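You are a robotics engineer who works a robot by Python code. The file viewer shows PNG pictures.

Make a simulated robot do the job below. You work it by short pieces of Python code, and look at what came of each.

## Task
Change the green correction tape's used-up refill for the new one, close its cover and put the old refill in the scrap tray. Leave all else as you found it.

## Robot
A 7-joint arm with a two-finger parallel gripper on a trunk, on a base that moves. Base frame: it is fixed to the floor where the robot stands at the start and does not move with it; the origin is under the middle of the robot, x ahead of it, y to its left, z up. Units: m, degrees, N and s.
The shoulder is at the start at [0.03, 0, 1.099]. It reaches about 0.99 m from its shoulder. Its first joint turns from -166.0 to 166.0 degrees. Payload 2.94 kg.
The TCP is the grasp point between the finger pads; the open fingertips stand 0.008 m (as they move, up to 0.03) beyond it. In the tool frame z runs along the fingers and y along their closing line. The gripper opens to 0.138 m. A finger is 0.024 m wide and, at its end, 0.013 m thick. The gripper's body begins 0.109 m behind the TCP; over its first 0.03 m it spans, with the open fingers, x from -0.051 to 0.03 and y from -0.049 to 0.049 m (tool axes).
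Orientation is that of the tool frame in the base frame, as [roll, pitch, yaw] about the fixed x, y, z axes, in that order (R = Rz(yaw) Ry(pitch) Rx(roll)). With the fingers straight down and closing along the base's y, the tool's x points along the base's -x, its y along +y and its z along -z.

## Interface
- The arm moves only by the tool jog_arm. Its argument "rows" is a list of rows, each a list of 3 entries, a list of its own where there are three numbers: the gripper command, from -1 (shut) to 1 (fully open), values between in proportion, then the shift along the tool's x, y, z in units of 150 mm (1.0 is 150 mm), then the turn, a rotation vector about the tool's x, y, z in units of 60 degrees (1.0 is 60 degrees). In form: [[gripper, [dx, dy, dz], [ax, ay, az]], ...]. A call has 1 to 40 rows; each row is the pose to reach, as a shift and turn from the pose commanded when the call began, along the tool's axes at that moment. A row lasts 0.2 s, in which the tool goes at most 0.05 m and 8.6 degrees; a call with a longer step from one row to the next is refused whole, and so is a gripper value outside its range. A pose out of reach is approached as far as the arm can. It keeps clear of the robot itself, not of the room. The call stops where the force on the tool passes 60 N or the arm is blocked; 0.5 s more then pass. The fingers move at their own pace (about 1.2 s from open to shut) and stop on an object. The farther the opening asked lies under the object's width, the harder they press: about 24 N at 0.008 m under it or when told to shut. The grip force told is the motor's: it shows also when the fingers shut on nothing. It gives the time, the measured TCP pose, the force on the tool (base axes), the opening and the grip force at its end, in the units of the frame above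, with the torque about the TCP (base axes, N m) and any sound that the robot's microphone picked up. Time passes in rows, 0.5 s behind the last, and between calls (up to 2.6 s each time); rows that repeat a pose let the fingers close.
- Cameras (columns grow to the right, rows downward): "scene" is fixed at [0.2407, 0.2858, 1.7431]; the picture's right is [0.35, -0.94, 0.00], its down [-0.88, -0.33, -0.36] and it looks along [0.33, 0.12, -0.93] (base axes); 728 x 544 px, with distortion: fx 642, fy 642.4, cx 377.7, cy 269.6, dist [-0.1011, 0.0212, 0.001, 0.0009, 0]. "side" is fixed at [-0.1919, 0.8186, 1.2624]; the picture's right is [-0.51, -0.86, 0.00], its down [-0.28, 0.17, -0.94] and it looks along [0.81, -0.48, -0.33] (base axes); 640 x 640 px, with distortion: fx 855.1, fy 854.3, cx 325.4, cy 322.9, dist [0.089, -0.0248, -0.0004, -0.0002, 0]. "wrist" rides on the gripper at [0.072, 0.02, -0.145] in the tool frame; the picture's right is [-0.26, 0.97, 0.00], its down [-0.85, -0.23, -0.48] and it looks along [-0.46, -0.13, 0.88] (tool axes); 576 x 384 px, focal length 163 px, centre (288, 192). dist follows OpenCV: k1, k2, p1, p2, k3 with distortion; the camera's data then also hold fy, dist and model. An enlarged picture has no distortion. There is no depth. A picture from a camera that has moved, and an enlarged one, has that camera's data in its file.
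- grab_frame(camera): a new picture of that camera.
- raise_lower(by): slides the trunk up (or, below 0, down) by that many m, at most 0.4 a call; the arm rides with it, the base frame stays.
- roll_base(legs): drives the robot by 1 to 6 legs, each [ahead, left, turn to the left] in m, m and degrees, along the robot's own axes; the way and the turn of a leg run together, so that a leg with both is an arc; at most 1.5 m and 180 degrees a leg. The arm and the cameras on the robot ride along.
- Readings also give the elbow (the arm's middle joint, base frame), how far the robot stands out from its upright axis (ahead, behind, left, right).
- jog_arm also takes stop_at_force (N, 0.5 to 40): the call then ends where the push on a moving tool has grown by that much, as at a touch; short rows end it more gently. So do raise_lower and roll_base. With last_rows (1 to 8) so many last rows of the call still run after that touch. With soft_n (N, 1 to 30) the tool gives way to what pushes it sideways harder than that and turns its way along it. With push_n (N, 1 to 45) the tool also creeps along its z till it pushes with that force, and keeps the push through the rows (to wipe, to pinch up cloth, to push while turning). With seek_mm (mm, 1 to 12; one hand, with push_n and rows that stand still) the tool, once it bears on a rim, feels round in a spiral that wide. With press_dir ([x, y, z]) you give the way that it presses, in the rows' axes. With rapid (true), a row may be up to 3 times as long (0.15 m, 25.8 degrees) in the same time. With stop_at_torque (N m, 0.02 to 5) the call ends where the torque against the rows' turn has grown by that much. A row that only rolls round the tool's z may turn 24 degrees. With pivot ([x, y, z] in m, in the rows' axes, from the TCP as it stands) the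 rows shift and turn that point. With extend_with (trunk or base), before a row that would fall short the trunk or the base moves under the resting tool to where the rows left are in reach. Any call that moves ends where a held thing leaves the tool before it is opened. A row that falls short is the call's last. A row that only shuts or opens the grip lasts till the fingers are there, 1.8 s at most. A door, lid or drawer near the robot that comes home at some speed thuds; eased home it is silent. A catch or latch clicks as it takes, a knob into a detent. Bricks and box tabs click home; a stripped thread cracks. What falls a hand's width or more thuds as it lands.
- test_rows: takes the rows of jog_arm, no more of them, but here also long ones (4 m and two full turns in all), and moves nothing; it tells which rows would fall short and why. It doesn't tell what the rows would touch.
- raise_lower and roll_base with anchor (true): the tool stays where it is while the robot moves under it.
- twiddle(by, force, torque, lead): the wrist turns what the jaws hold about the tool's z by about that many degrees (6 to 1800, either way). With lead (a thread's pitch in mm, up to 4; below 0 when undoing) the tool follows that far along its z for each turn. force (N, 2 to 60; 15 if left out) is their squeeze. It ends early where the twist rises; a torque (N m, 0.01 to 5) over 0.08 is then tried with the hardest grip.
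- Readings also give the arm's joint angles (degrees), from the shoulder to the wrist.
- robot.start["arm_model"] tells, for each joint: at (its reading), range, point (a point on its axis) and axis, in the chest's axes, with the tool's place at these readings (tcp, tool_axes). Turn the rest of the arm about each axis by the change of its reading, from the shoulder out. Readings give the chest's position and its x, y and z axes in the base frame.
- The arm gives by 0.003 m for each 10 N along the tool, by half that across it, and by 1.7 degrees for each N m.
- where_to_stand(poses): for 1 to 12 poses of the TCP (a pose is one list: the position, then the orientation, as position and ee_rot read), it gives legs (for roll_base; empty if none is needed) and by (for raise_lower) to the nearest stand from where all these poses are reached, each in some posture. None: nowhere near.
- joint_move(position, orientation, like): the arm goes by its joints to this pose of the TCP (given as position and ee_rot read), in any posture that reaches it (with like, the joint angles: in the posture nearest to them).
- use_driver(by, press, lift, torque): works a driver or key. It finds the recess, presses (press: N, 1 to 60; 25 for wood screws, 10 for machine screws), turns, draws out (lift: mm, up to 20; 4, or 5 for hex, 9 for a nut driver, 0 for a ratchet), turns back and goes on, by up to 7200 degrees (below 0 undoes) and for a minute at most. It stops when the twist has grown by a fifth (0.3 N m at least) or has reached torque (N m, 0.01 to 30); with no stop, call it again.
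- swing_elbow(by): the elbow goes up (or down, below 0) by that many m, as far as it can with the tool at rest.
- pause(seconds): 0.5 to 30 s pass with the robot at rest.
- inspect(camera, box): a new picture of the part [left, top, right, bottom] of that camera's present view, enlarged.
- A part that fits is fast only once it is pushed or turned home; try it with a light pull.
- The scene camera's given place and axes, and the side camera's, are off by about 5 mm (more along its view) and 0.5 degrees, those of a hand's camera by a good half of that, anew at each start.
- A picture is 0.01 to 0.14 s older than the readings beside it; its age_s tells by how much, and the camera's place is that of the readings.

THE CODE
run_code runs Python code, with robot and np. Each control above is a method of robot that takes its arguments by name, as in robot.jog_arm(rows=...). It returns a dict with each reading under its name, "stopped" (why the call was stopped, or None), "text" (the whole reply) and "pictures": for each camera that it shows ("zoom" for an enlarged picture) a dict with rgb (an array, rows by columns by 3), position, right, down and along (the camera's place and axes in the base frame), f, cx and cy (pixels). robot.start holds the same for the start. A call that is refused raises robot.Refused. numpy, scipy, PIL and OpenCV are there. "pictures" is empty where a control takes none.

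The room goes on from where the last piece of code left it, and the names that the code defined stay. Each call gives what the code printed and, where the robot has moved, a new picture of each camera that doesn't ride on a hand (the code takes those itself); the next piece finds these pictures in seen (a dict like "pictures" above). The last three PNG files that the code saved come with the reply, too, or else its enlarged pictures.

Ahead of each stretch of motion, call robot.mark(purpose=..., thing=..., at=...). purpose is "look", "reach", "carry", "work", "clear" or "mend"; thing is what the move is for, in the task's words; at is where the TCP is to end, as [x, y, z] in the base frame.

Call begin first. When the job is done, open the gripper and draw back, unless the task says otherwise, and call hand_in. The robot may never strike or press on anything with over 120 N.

Request:
begin()

```text
The code runs in /workdir/runs/start0.
clock: 0.0
position: [0.1329, 0.4617, 1.0655]
ee_rot: [-176.4, -1.0, 177.8]
ft_force: [-0.2, 0.6, -0.4]
wrist_torque: [-0.02, 0.03, -0.01]
grip_width: 0.1378
grasp_force: 0.0
joint angles: [-64.1, 19.9, 16.9, 91.1, -5.4, 73.6, 84.1]
elbow: [0.0878, 0.1399, 1.4293]
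trunk travel left (down, up): [-0.319, 0.135]
robot x, y, heading: [0.0025, -0.0002, -0.2]
stands out: [0.283, 0.283, 0.559, 0.283]
chest position: [0.0002, 0.0003, 1.098]
chest axes: [[1.0, 0.0, 0.0], [0.0, 1.0, 0.0], [0.0, 0.0, 1.0]]
at 0 s; pictures: scene, side
```

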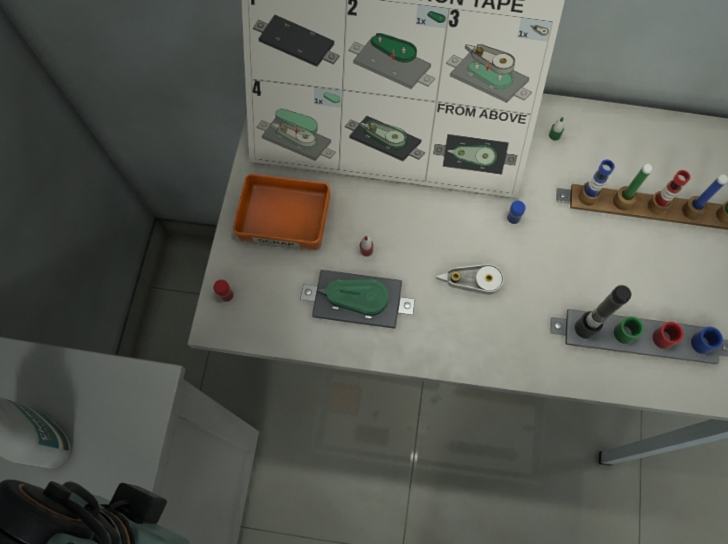

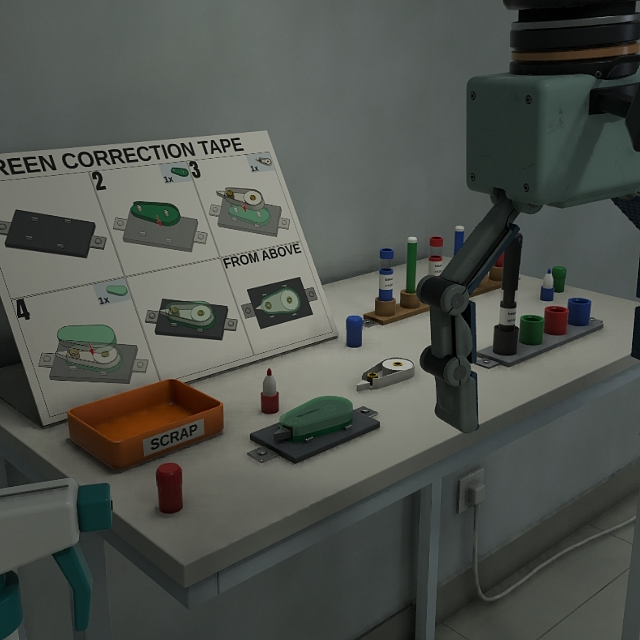

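```python
from PIL import Image
import cv2, json
print({k:(v if k!='pictures' else None) for k,v in robot.start.items()})
def save(p,name):
    Image.fromarray(p['rgb']).save(name)
def zoom(cam,box,name):
    r=robot.inspect(camera=cam,box=box)
    p=r['pictures']['zoom']; save(p,name); return p
z1=zoom('scene',[290,250,430,350],'a.png')
z2=zoom('scene',[420,240,520,315],'b.png')
z3=zoom('side',[235,370,395,480],'c.png')
print({k:v for k,v in z1.items() if k!='rgb'}, z1['rgb'].shape)
```

```text
{'stopped': None, 'text': 'clock: 0.0\nposition: [0.1329, 0.4617, 1.0655]\nee_rot: [-176.4, -1.0, 177.8]\nft_force: [-0.2, 0.6, -0.4]\nwrist_torque: [-0.02, 0.03, -0.01]\ngrip_width: 0.1378\ngrasp_force: 0.0\njoint angles: [-64.1, 19.9, 16.9, 91.1, -5.4, 73.6, 84.1]\nelbow: [0.0878, 0.1399, 1.4293]\ntrunk travel left (down, up): [-0.319, 0.135]\nrobot x, y, heading: [0.0025, -0.0002, -0.2]\nstands out: [0.283, 0.283, 0.559, 0.283]\nchest position: [0.0002, 0.0003, 1.098]\nchest axes: [[1.0, 0.0, 0.0], [0.0, 1.0, 0.0], [0.0, 0.0, 1.0]]', 'clock': 0.0, 'position': [0.1329, 0.4617, 1.0655], 'ee_rot': [-176.4, -1.0, 177.8], 'ft_force': [-0.2, 0.6, -0.4], 'wrist_torque': [-0.02, 0.03, -0.01], 'grip_width': 0.1378, 'grasp_force': 0.0, 'joint angles': [-64.1, 19.9, 16.9, 91.1, -5.4, 73.6, 84.1], 'elbow': [0.0878, 0.1399, 1.4293], 'trunk travel left (down, up)': [-0.319, 0.135], 'robot x, y, heading': [0.0025, -0.0002, -0.2], 'stands out': [0.283, 0.283, 0.559, 0.283], 'chest position': [0.0002, 0.0003, 1.098], 'chest axes': [[1.0, 0.0, 0.0], [0.0, 1.0, 0.0], [0.0, 0.0, 1.0]], 'pictures': None, 'arm_model': {'at': [-64.11, 19.93, 16.86, 91.12, -5.36, 73.57, 84.14], 'range': [[-164.0, 164.0], [-84.0, 118.0], [-147.0, 147.0], [2.0, 147.0], [-164.0, 164.0], [-115.0, 115.0], [-172.0, 172.0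]], 'point': [[0.03, 0.0, -0.14], [0.03, 0.0, 0.0], [0.0461, 0.0331, 0.1015], [0.0881, 0.1424, 0.3273], [0.1077, 0.2577, 0.3206], [0.1384, 0.479, 0.2386], [0.137, 0.4746, 0.1688]], 'axis': [[0.0, 0.0, -1.0], [-0.8996, 0.4367, 0.0], [0.1488, 0.3067, 0.9401], [-0.98, 0.1725, 0.0989], [0.1289, 0.9299, -0.3446], [-0.9899, 0.1415, 0.0113], [-0.0204, -0.0628, -0.9978]], 'slides': [False, False, False, False, False, False, False], 'tcp': [0.1329, 0.4619, -0.0328], 'tool_axes': [[-0.999, 0.0398, 0.0179], [0.0386, 0.9972, -0.0636], [-0.0204, -0.0628, -0.9978]]}}
{'position': array([0.2407, 0.2858, 1.7431]), 'right': array([ 0.3489, -0.9372,  0.    ]), 'down': array([-0.8756, -0.326 , -0.3565]), 'along': array([ 0.3341,  0.1244, -0.9343]), 'f': 3328.5, 'cx': 456.4, 'cy': 113.1, 'age_s': 0.11} (543, 728, 3)
at 0 s; pictures: a.png, b.png, c.png
```

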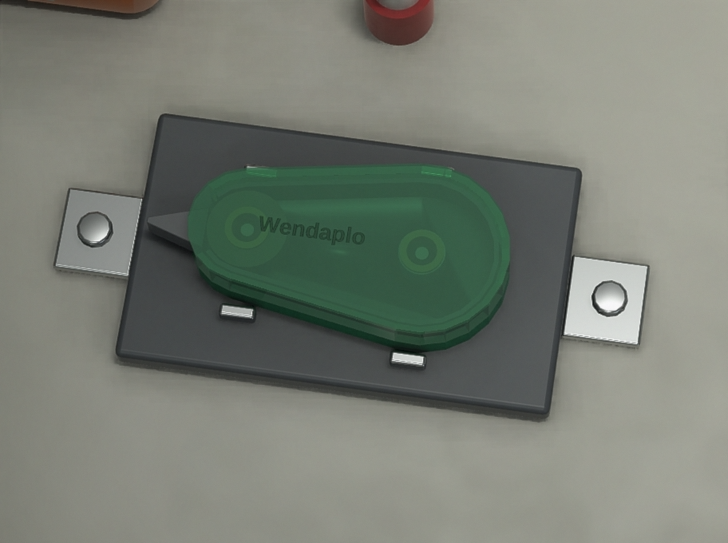

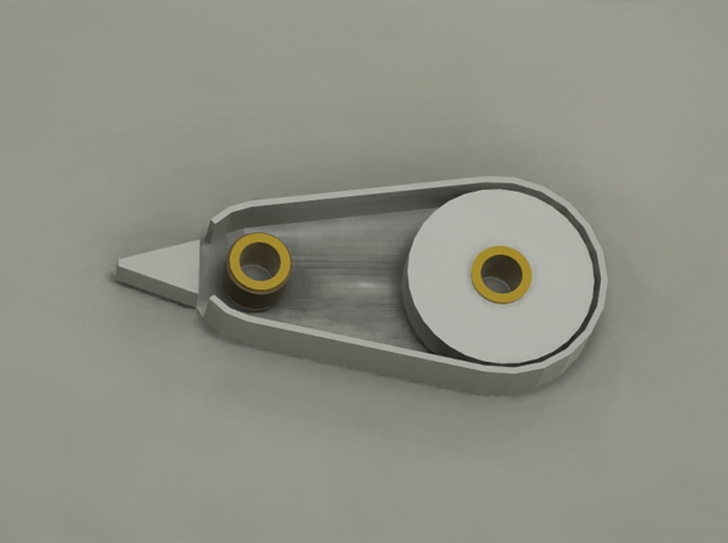

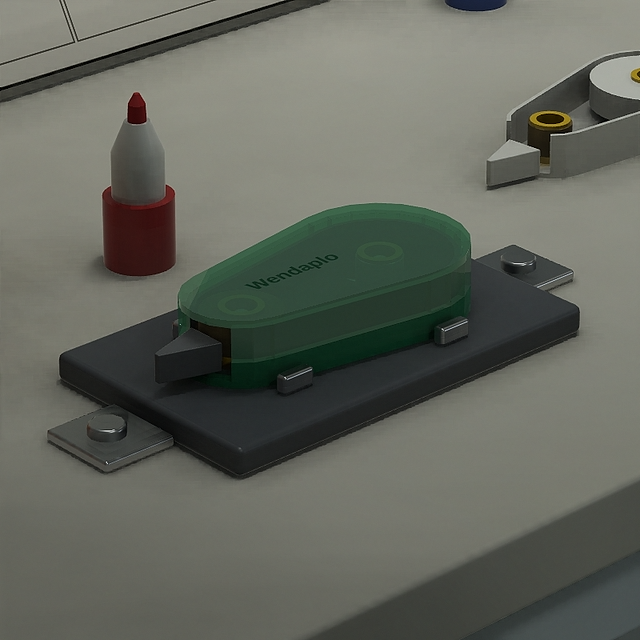

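```python
z4=zoom('scene',[240,0,560,200],'a.png')
z5=zoom('side',[0,130,340,430],'b.png')
z6=zoom('side',[340,335,440,410],'c.png')
```

```text
at 0 s; pictures: a.png, b.png, c.png
```

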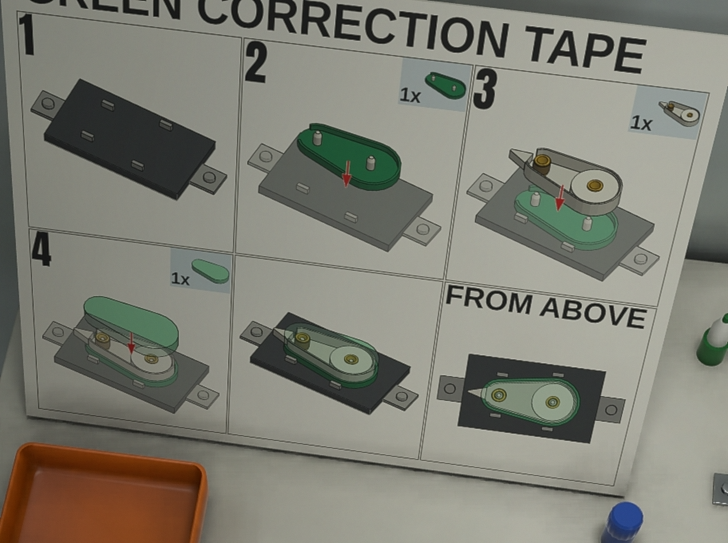

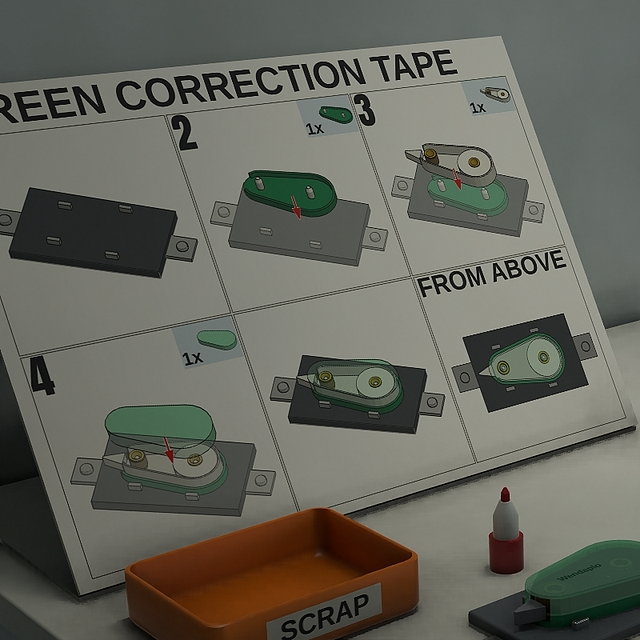

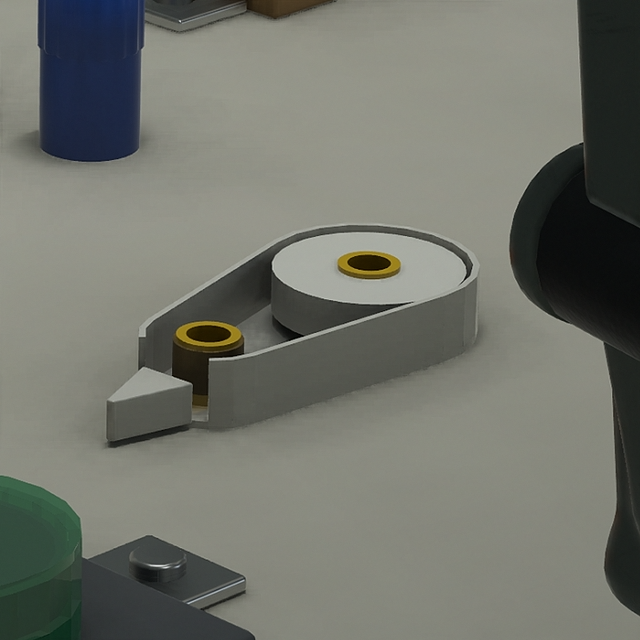

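```python
z7=zoom('scene',[345,15,445,95],'a.png')
z8=zoom('scene',[440,25,540,105],'b.png')
z9=zoom('side',[35,300,155,395],'c.png')
```

```text
at 0 s; pictures: a.png, b.png, c.png
```

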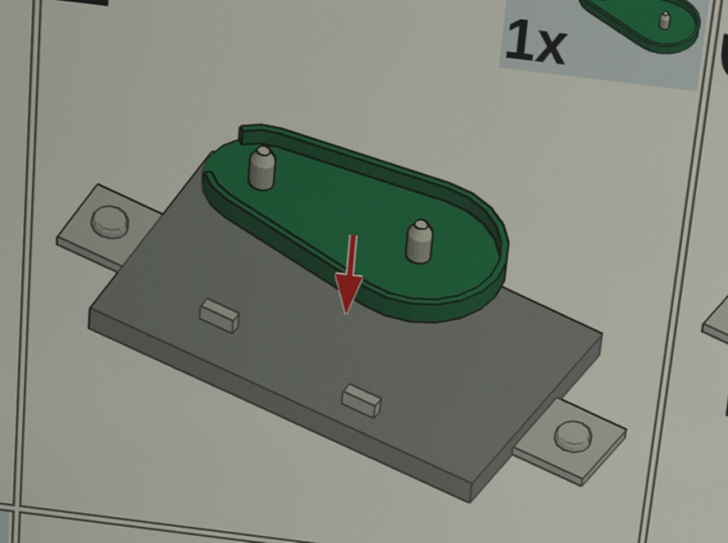

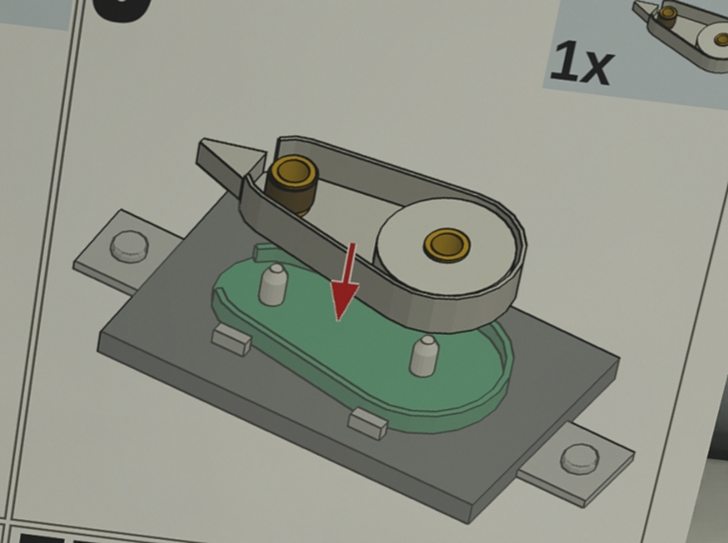

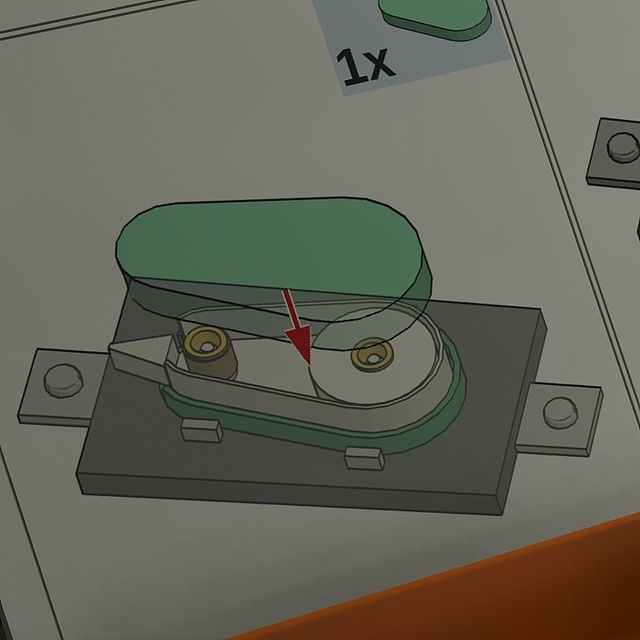

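```python
z10=zoom('side',[268,385,362,455],'a.png')
z11=zoom('scene',[310,265,400,330],'b.png')
z12=zoom('scene',[340,105,525,180],'c.png')
for z in (z10,z11): print({k:v for k,v in z.items() if k!='rgb'}, z['rgb'].shape)
def enh(p,name,g=0.6,sc=1.5):
    a=(p['rgb']/255.)**g
    a=(a*255).clip(0,255).astype(np.uint8)
    a=cv2.resize(a,None,fx=sc,fy=sc,interpolation=cv2.INTER_CUBIC)
    Image.fromarray(a).save(name)
enh(z10,'a.png',sc=2); enh(z11,'b.png',sc=2); save(z12,'c.png')
```

```text
{'position': array([-0.1919,  0.8186,  1.2624]), 'right': array([-0.5125, -0.8587,  0.    ]), 'down': array([-0.2826,  0.1687, -0.9443]), 'along': array([ 0.8109, -0.4839, -0.3291]), 'f': 5825.2, 'cx': 390.7, 'cy': -341.3, 'age_s': 0.083} (640, 640, 3)
{'position': array([0.2407, 0.2858, 1.7431]), 'right': array([ 0.3489, -0.9372,  0.    ]), 'down': array([-0.8756, -0.326 , -0.3565]), 'along': array([ 0.3341,  0.1244, -0.9343]), 'f': 5183.6, 'cx': 547.5, 'cy': 45.6, 'age_s': 0.11} (543, 728, 3)
at 0 s; pictures: a.png, b.png, c.png
```

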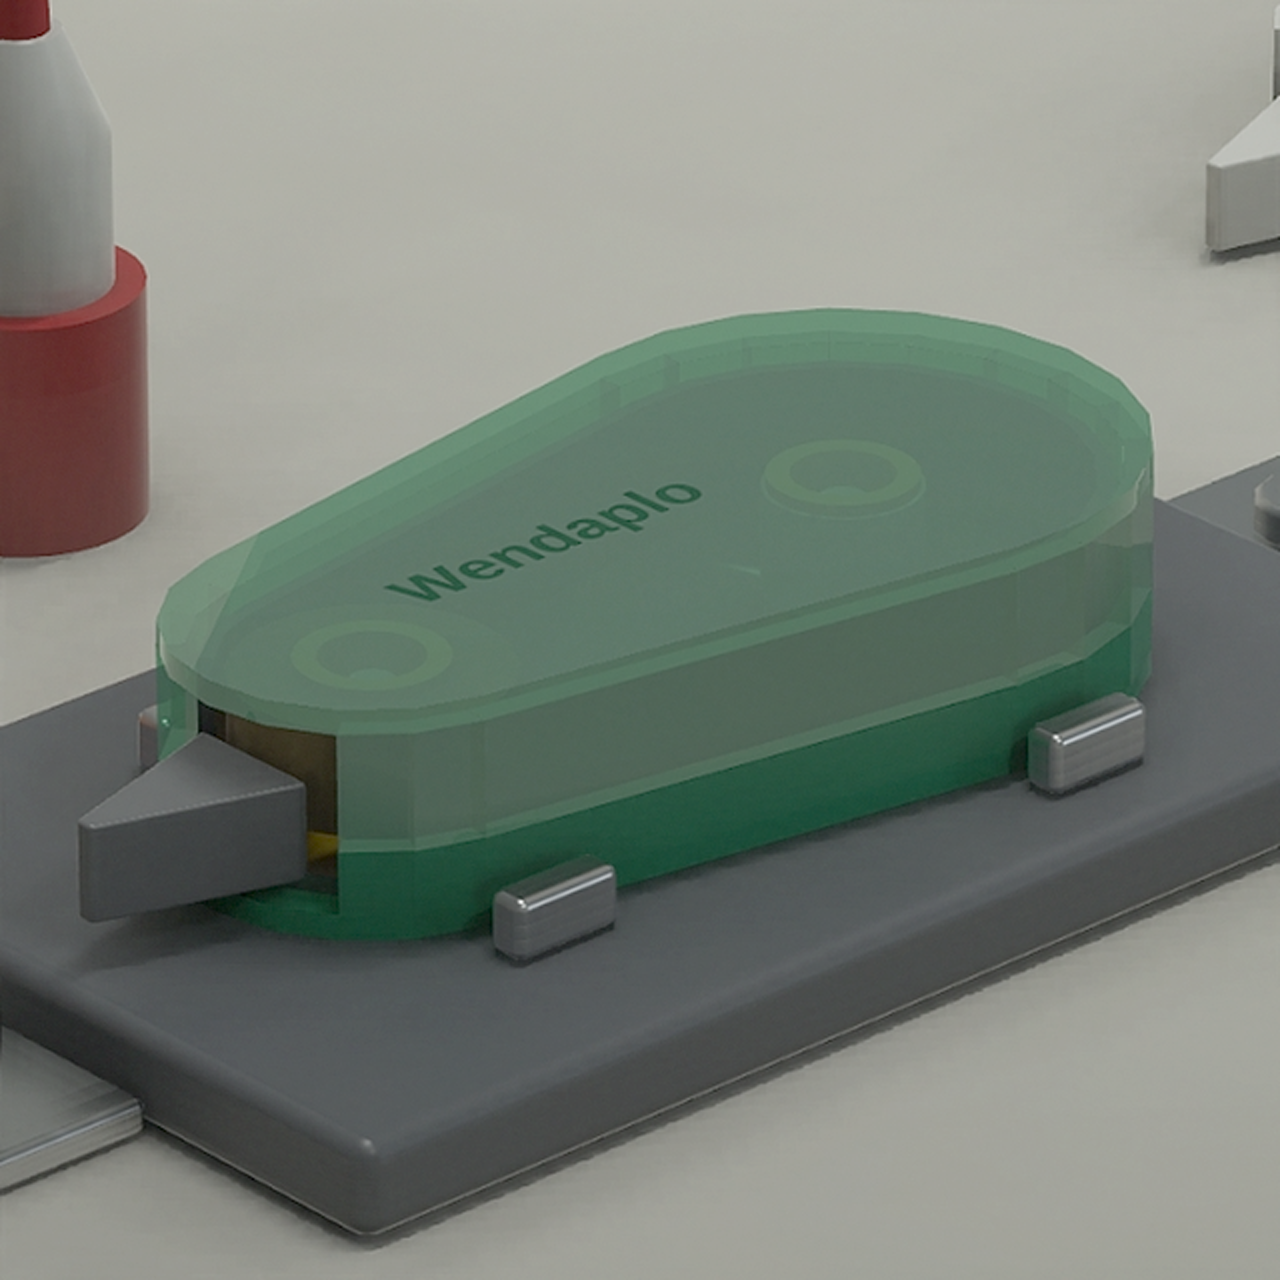

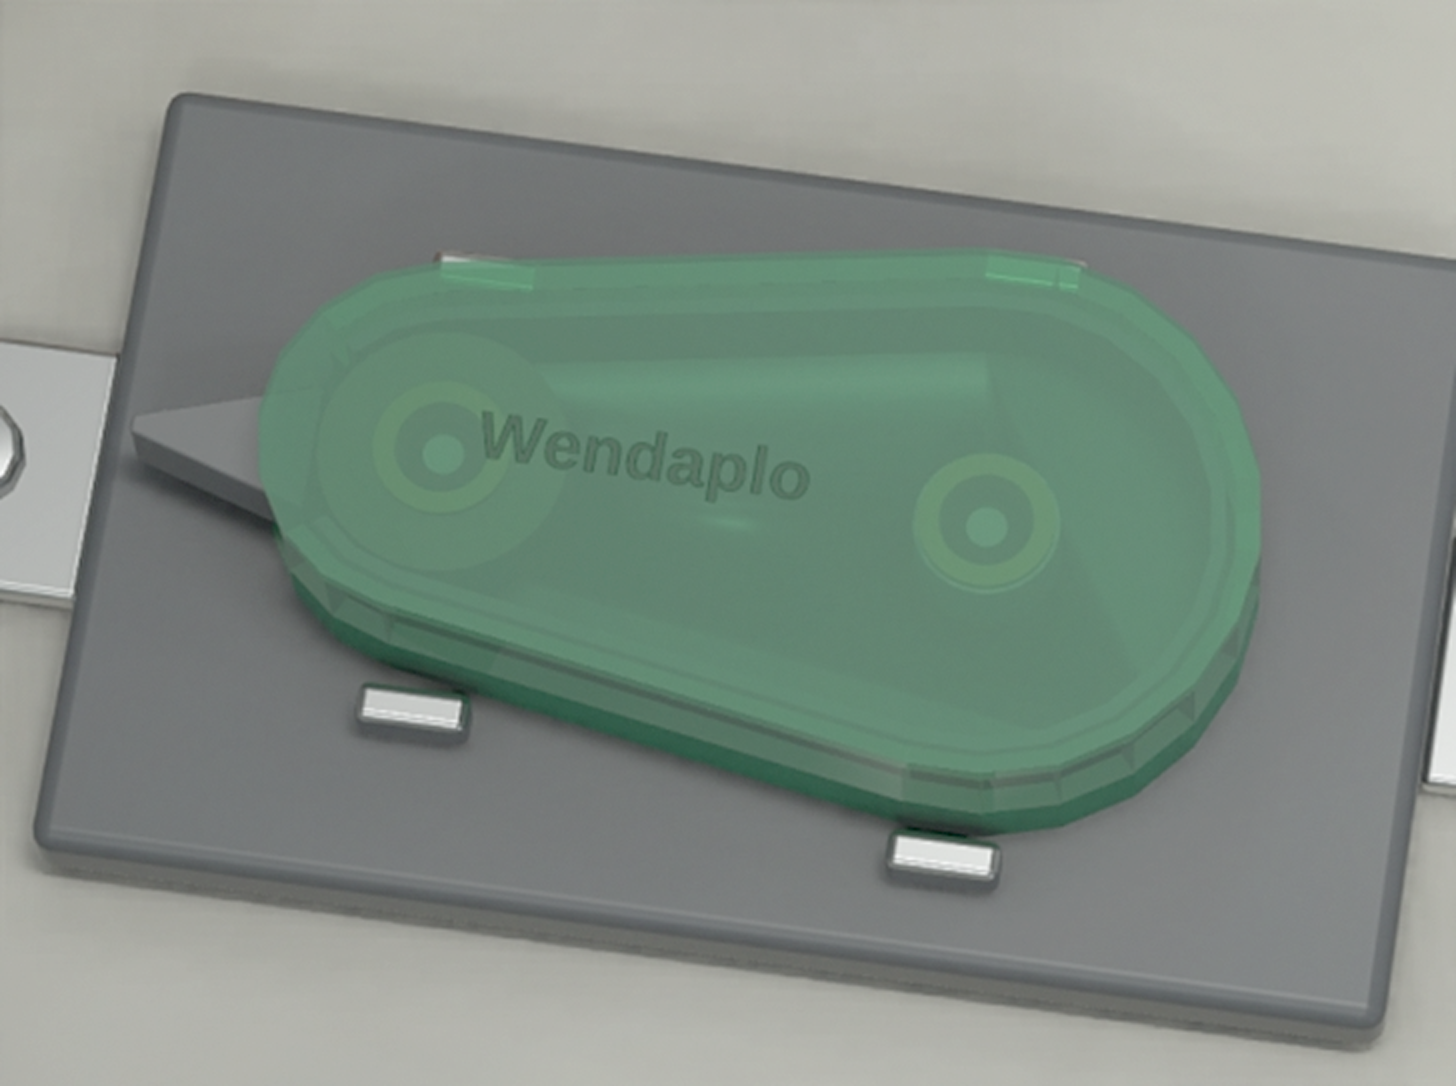

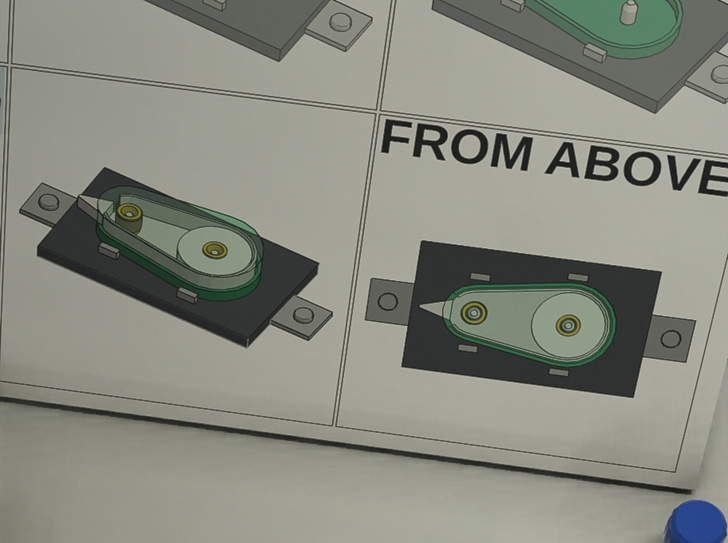

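```python
from scipy.spatial.transform import Rotation as Rot
np.set_printoptions(precision=4,suppress=True)
def ray(p,uv):
    d=np.array(p['along'])+np.array(p['right'])*(uv[0]-p['cx'])/p['f']+np.array(p['down'])*(uv[1]-p['cy'])/p['f']
    return np.array(p['position'],float), d/np.linalg.norm(d)
def tri(*obs):
    A=np.zeros((3,3));b=np.zeros(3);rs=[]
    for p,uv in obs:
        o,d=ray(p,uv);M=np.eye(3)-np.outer(d,d);A+=M;b+=M@o;rs.append((o,M))
    x=np.linalg.solve(A,b)
    return x,[round(float(np.linalg.norm(M@(x-o))*1000),2) for o,M in rs]
def onz(p,uv,z):
    o,d=ray(p,uv);return o+d*(z-o[2])/d[2]
def proj(p,X):
    v=np.array(X)-np.array(p['position']);w=v@np.array(p['along'])
    return np.stack([p['cx']+p['f']*(v@np.array(p['right']))/w,p['cy']+p['f']*(v@np.array(p['down']))/w],-1)
h=lambda u,v:((u+.5)/2-.5,(v+.5)/2-.5)
pts={
'oldS':((z10,h(372,654)),(z11,h(441,446))),
'oldL':((z10,h(842,472)),(z11,h(986,519))),
'oldN':((z10,h(85,822)),(z11,h(134,425))),
'scrL':((z3,(107,424)),(z1,(95,228))),
'scrR':((z3,(518,256)),(z1,(610,297))),
'newS':((z6,(208,333)),(z2,(259,261))),
'newL':((z6,(369,263)),(z2,(501,274))),
'newN':((z6,(110,402)),(z2,(118,263))),
'plateNL':((z3,(241,449)),(z1,(117,353))),
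'plateNR':((z3,(579,307)),(z1,(549,412))),
'plateFL':((z3,(60,353)),(z1,(161,115))),
'tabNL':((z3,(106,463)),(z1,(55,266))),
}
P={}
for k,o in pts.items():
    P[k],e=tri(*o);print(k,P[k],e)
for a,b in [('oldS','oldL'),('newS','newL'),('scrL','scrR'),('plateNL','plateNR'),('plateNL','plateFL'),('oldN','oldL'),('newN','newL')]:
    d=P[a]-P[b];print(a,b,np.linalg.norm(d),np.degrees(np.arctan2(d[1],d[0])))
w=robot.grab_frame(camera='wrist')['pictures']['wrist'];enh(w,'a.png',0.8,2)
print({k:v for k,v in w.items() if k!='rgb'})
zs=zoom('side',[380,150,640,450],'b.png')
```

```text
oldS [0.497  0.4426 0.8839] [0.31, 0.31]
oldL [0.5075 0.3955 0.8834] [0.28, 0.28]
oldN [0.4909 0.4696 0.8795] [0.56, 0.56]
scrL [0.4876 0.4855 0.8658] [0.58, 0.58]
scrR [0.5188 0.3442 0.8651] [0.42, 0.42]
newS [0.582  0.2923 0.8722] [0.21, 0.21]
newL [0.5964 0.2458 0.8716] [0.33, 0.33]
newN [0.5736 0.3189 0.8674] [0.08, 0.08]
plateNL [0.4557 0.4654 0.8681] [0.6, 0.6]
plateNR [0.4818 0.349  0.8662] [0.68, 0.68]
plateFL [0.5244 0.4804 0.8681] [0.45, 0.45]
tabNL [0.4743 0.4923 0.863 ] [0.75, 0.75]
oldS oldL 0.048223929027195765 102.56760492142452
newS newL 0.04864683203643003 107.29060608607334
scrL scrR 0.14462806814133353 102.44994041354764
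plateNL plateNR 0.11931638192047721 102.6603131266789
plateNL plateFL 0.07028881795157883 -167.69041842418477
oldN oldL 0.07607548418679588 102.6616455128894
newN newL 0.07669491012150054 107.31985529147342
{'position': array([0.0648, 0.4942, 1.2105]), 'right': array([ 0.2978,  0.9525, -0.0646]), 'down': array([ 0.849 , -0.2332,  0.4742]), 'along': array([ 0.4366, -0.1961, -0.878 ]), 'f': 162.6, 'cx': 288.0, 'cy': 192.0, 'age_s': 0.022}
at 0 s; pictures: a.png, b.png
```

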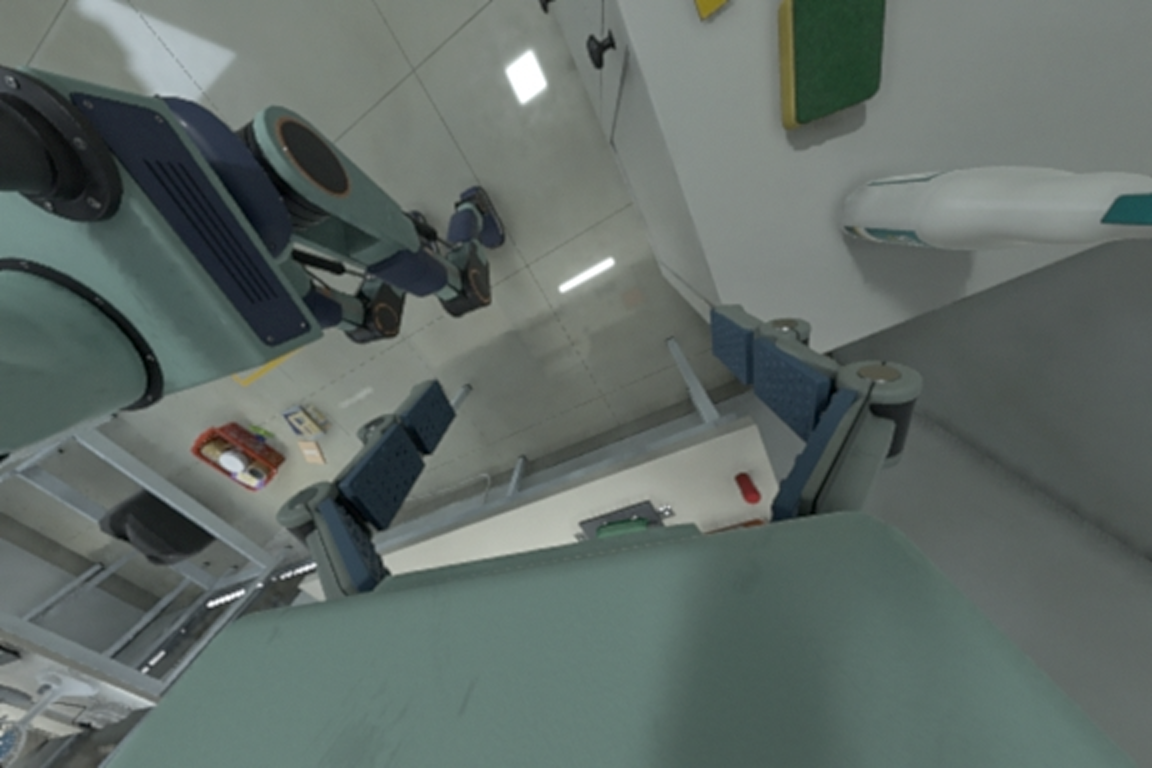

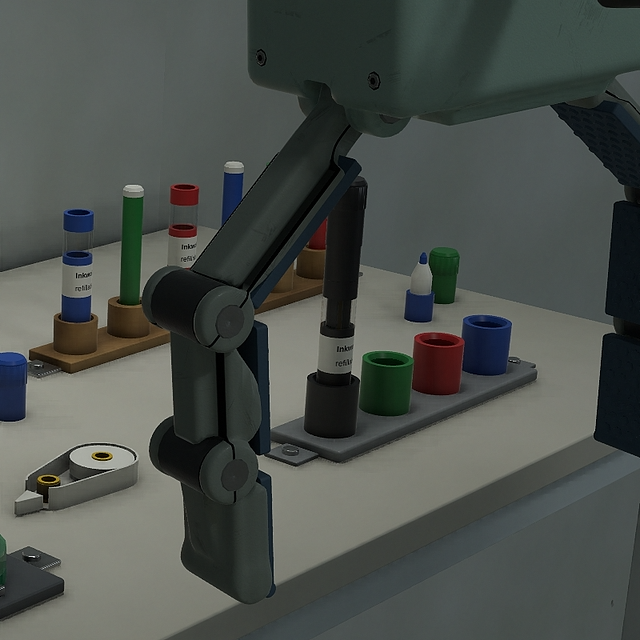

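```python
zt=zoom('scene',[180,130,600,420],'t.png')
# orthographic map at table height
def ortho(p,z,x0,x1,y0,y1,res):
    xs=np.arange(x1,x0,-res);ys=np.arange(y1,y0,-res)
    X,Y=np.meshgrid(xs,ys,indexing='ij')
    uv=proj(p,np.stack([X,Y,np.full_like(X,z)],-1)).astype(np.float32)
    return cv2.remap(p['rgb'],uv[...,0],uv[...,1],cv2.INTER_CUBIC)
im=ortho(zt,0.860,0.35,0.80,0.05,0.70,0.0005).copy()
for x in np.arange(0.35,0.8,0.05):
    r=int((0.8-x)/0.0005);cv2.line(im,(0,r),(im.shape[1],r),(255,255,0),1);cv2.putText(im,'%.2f'%x,(2,r-2),0,0.5,(255,255,0))
for y in np.arange(0.05,0.7,0.05):
    c=int((0.7-y)/0.0005);cv2.line(im,(c,0),(c,im.shape[0]),(255,255,0),1);cv2.putText(im,'%.2f'%y,(c+2,14),0,0.5,(255,255,0))
Image.fromarray(im).save('a.png')
def RofE(e): return Rot.from_euler('xyz',e,degrees=True).as_matrix()
def Rdown(az): return RofE([180,0,az])
cmdP=np.array(robot.start['position']);cmdR=RofE(robot.start['ee_rot'])
def row(g,p,R,P0=None,R0=None):
    P0=cmdP if P0 is None else P0;R0=cmdR if R0 is None else R0
    return [float(g),(R0.T@(np.array(p)-P0)/0.15).tolist(),(np.degrees(Rot.from_matrix(R0.T@R).as_rotvec())/60).tolist()]
for p,az in [((0.505,0.405,0.96),102.5),((0.505,0.405,0.90),102.5),((0.595,0.25,0.885),107),((0.595,0.25,0.95),107),((0.59,0.55,0.90),102.5),((0.59,0.55,0.95),102.5)]:
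    print(p,robot.test_rows(rows=[row(0,p,Rdown(az))])['text'])
print(robot.where_to_stand(poses=[[0.505,0.405,0.90,180,0,102.5],[0.595,0.25,0.885,180,0,107],[0.59,0.55,0.90,180,0,102.5],[0.59,0.55,0.95,180,0,102.5]])['text'])
```

```text
(0.505, 0.405, 0.96) every row is in reach
(0.505, 0.405, 0.9) every row is in reach
(0.595, 0.25, 0.885) every row is in reach
(0.595, 0.25, 0.95) every row is in reach
(0.59, 0.55, 0.9) would fall short: row 1 (row 1: the arm is stretched; short by 0.109 m and 16.0 degrees; no clear posture reaches the last pose from here; it does with the base 0.2 m ahead and 0.0 to the left; it does with the tool turned by [25.0, -16.0, 0.0] degrees about the base axes; with extend_with the robot looks for a place from which the rows are in reach)
(0.59, 0.55, 0.95) would fall short: row 1 (row 1: the arm is stretched; short by 0.117 m and 18.0 degrees; no clear posture reaches the last pose from here; it does with the base 0.141 m ahead and 0.141 to the left; it does with the tool turned by [25.0, -16.0, 0.0] degrees about the base axes; with extend_with the robot looks for a place from which the rows are in reach)
legs: [[0.225, 0.15, 0.0]]
by: 0.0
at 0 s; pictures: scene, side, t.png, a.png
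```

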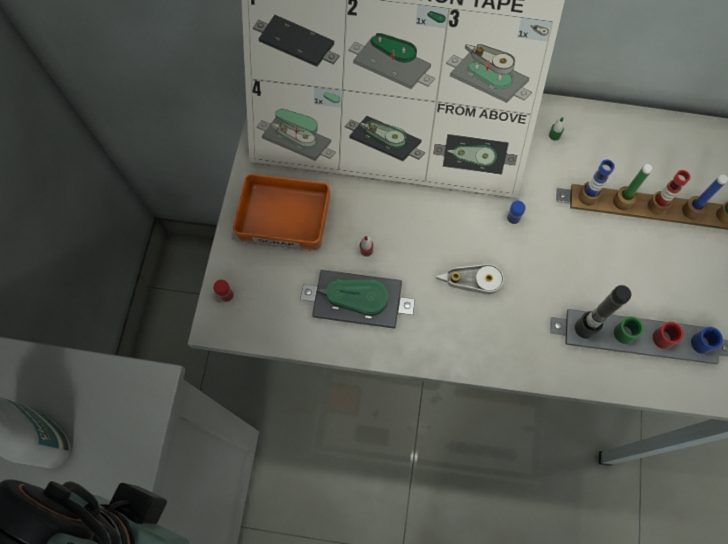

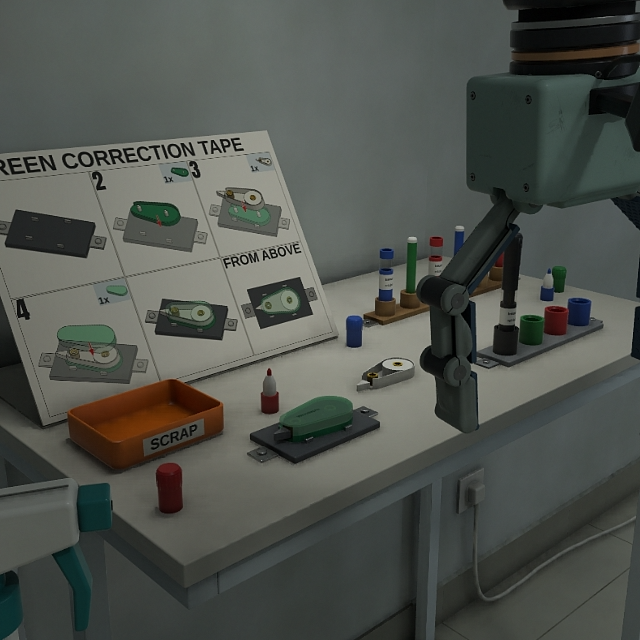

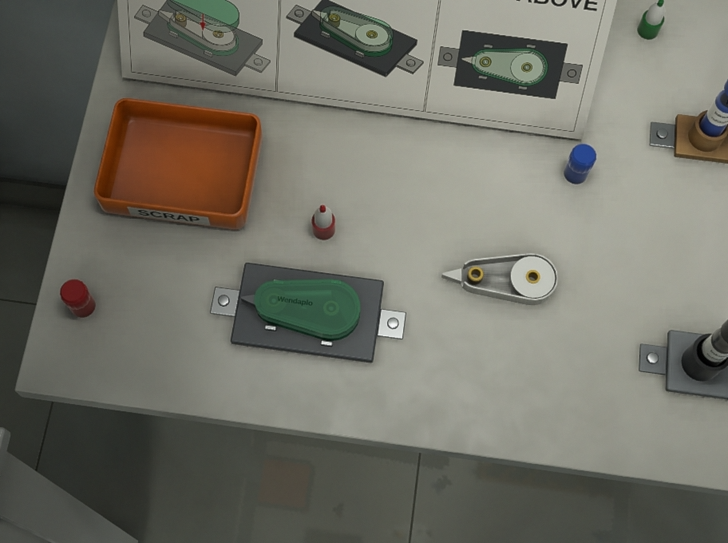

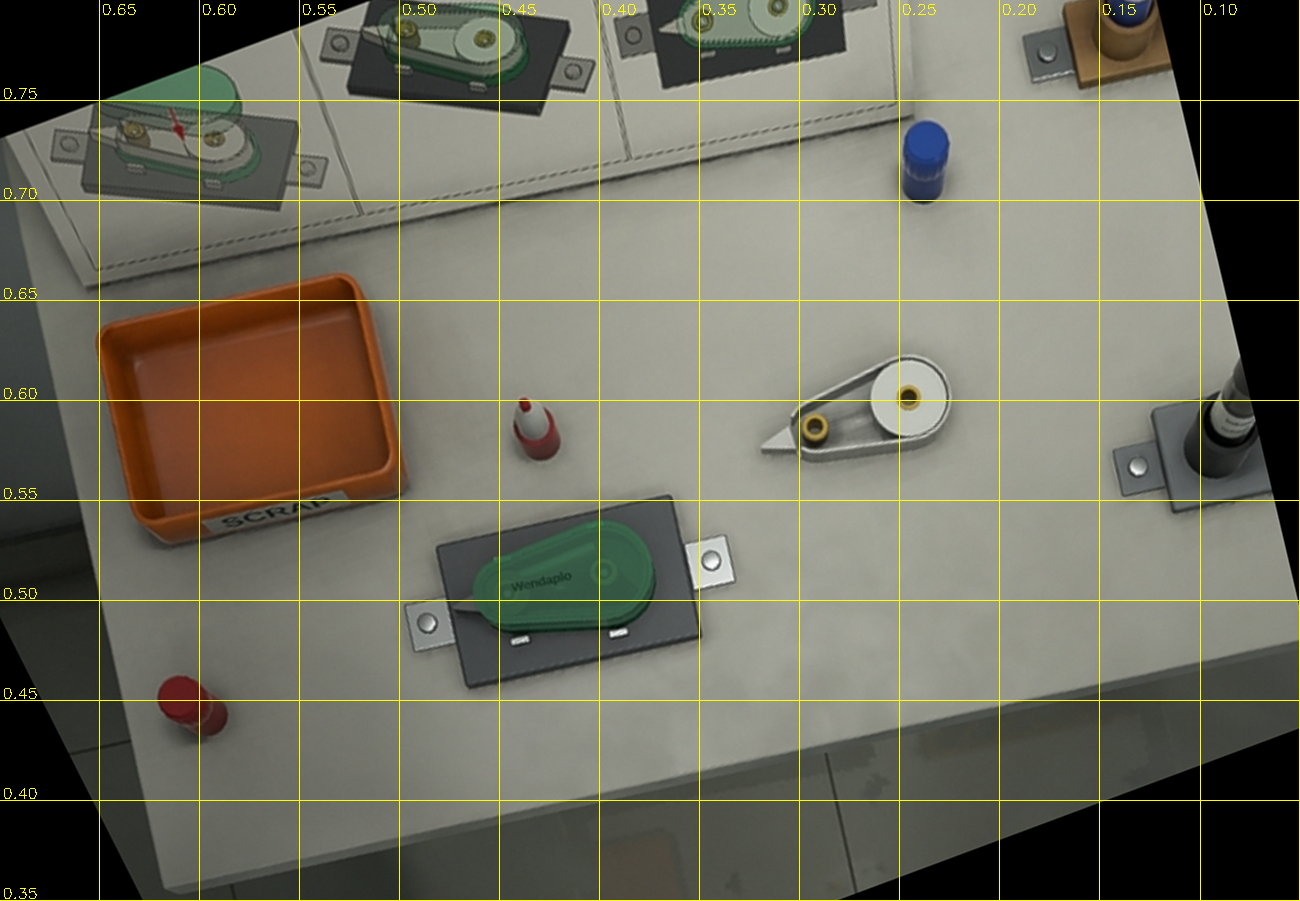

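```python
AZ=102.5
def uv_axes(az): a=np.radians(az);return np.array([np.cos(a),np.sin(a),0]),np.array([np.sin(a),-np.cos(a),0])
U,V=uv_axes(AZ);Z=np.array([0,0,1.])
def ortho2(p,O,az,z,u0=-0.035,u1=0.085,v0=-0.035,v1=0.035,res=0.0001,g=0.6,grid=True):
    Ua,Va=uv_axes(az)
    us=np.arange(u1,u0,-res);vs=np.arange(v1,v0,-res)
    VV,UU=np.meshgrid(vs,us,indexing='ij')
    X=np.array([O[0],O[1],z])+UU[...,None]*Ua+VV[...,None]*Va
    uv=proj(p,X).astype(np.float32)
    im=cv2.remap(p['rgb'],uv[...,0],uv[...,1],cv2.INTER_CUBIC)
    im=((im/255.)**g*255).astype(np.uint8).copy()
    if grid:
        ov=im.copy()
        for u in np.arange(np.ceil(u0*100),u1*100)/100:
            c=int(round((u1-u)/res));cv2.line(ov,(c,0),(c,im.shape[0]),(255,255,0),1);cv2.putText(im,'%d'%round(u*1000),(c+2,14),0,0.5,(255,0,0))
        for v in np.arange(np.ceil(v0*100),v1*100)/100:
            r=int(round((v1-v)/res));cv2.line(ov,(0,r),(im.shape[1],r),(255,255,0),1);cv2.putText(im,'%d'%round(v*1000),(2,r-2),0,0.5,(255,0,0))
        im=cv2.addWeighted(im,0.65,ov,0.35,0)
    return im
Image.fromarray(ortho2(z11,P['oldL'],AZ,0.886)).save('a.png')
Image.fromarray(ortho2(z2,P['newL'],107.3,0.8716)).save('b.png')
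def tear(O,az,rL,rS,d,z,n=200):
    Ua,Va=uv_axes(az);out=[]
    for t in np.linspace(0,2*np.pi,n):
        nn=np.cos(t)*Ua+np.sin(t)*Va
        c,r=(d*Ua,rS) if d*np.cos(t)+rS>rL else (0*Ua,rL)
        out.append(np.array([O[0],O[1],z])+c+r*nn)
    return np.array(out)
def overlay(p,curves,name,sc=2,g=0.6):
    a=((p['rgb']/255.)**g*255).astype(np.uint8);a=cv2.resize(a,None,fx=sc,fy=sc,interpolation=cv2.INTER_CUBIC)
    cols=[(255,0,0),(255,255,0),(0,255,255),(255,0,255),(0,0,255),(255,128,0)]
    for i,c in enumerate(curves):
        q=((proj(p,c)+.5)*sc-.5)
        cv2.polylines(a,[np.round(q*16).astype(np.int32)],False,cols[i%6],1,cv2.LINE_AA,4)
    Image.fromarray(a).save(name)
overlay(z10,[tear(P['oldL'],AZ,0.0235,0.016,0.0482,z) for z in (0.886,0.875,0.868)],'c.png')
```

```text
at 0 s; pictures: a.png, b.png, c.png
```

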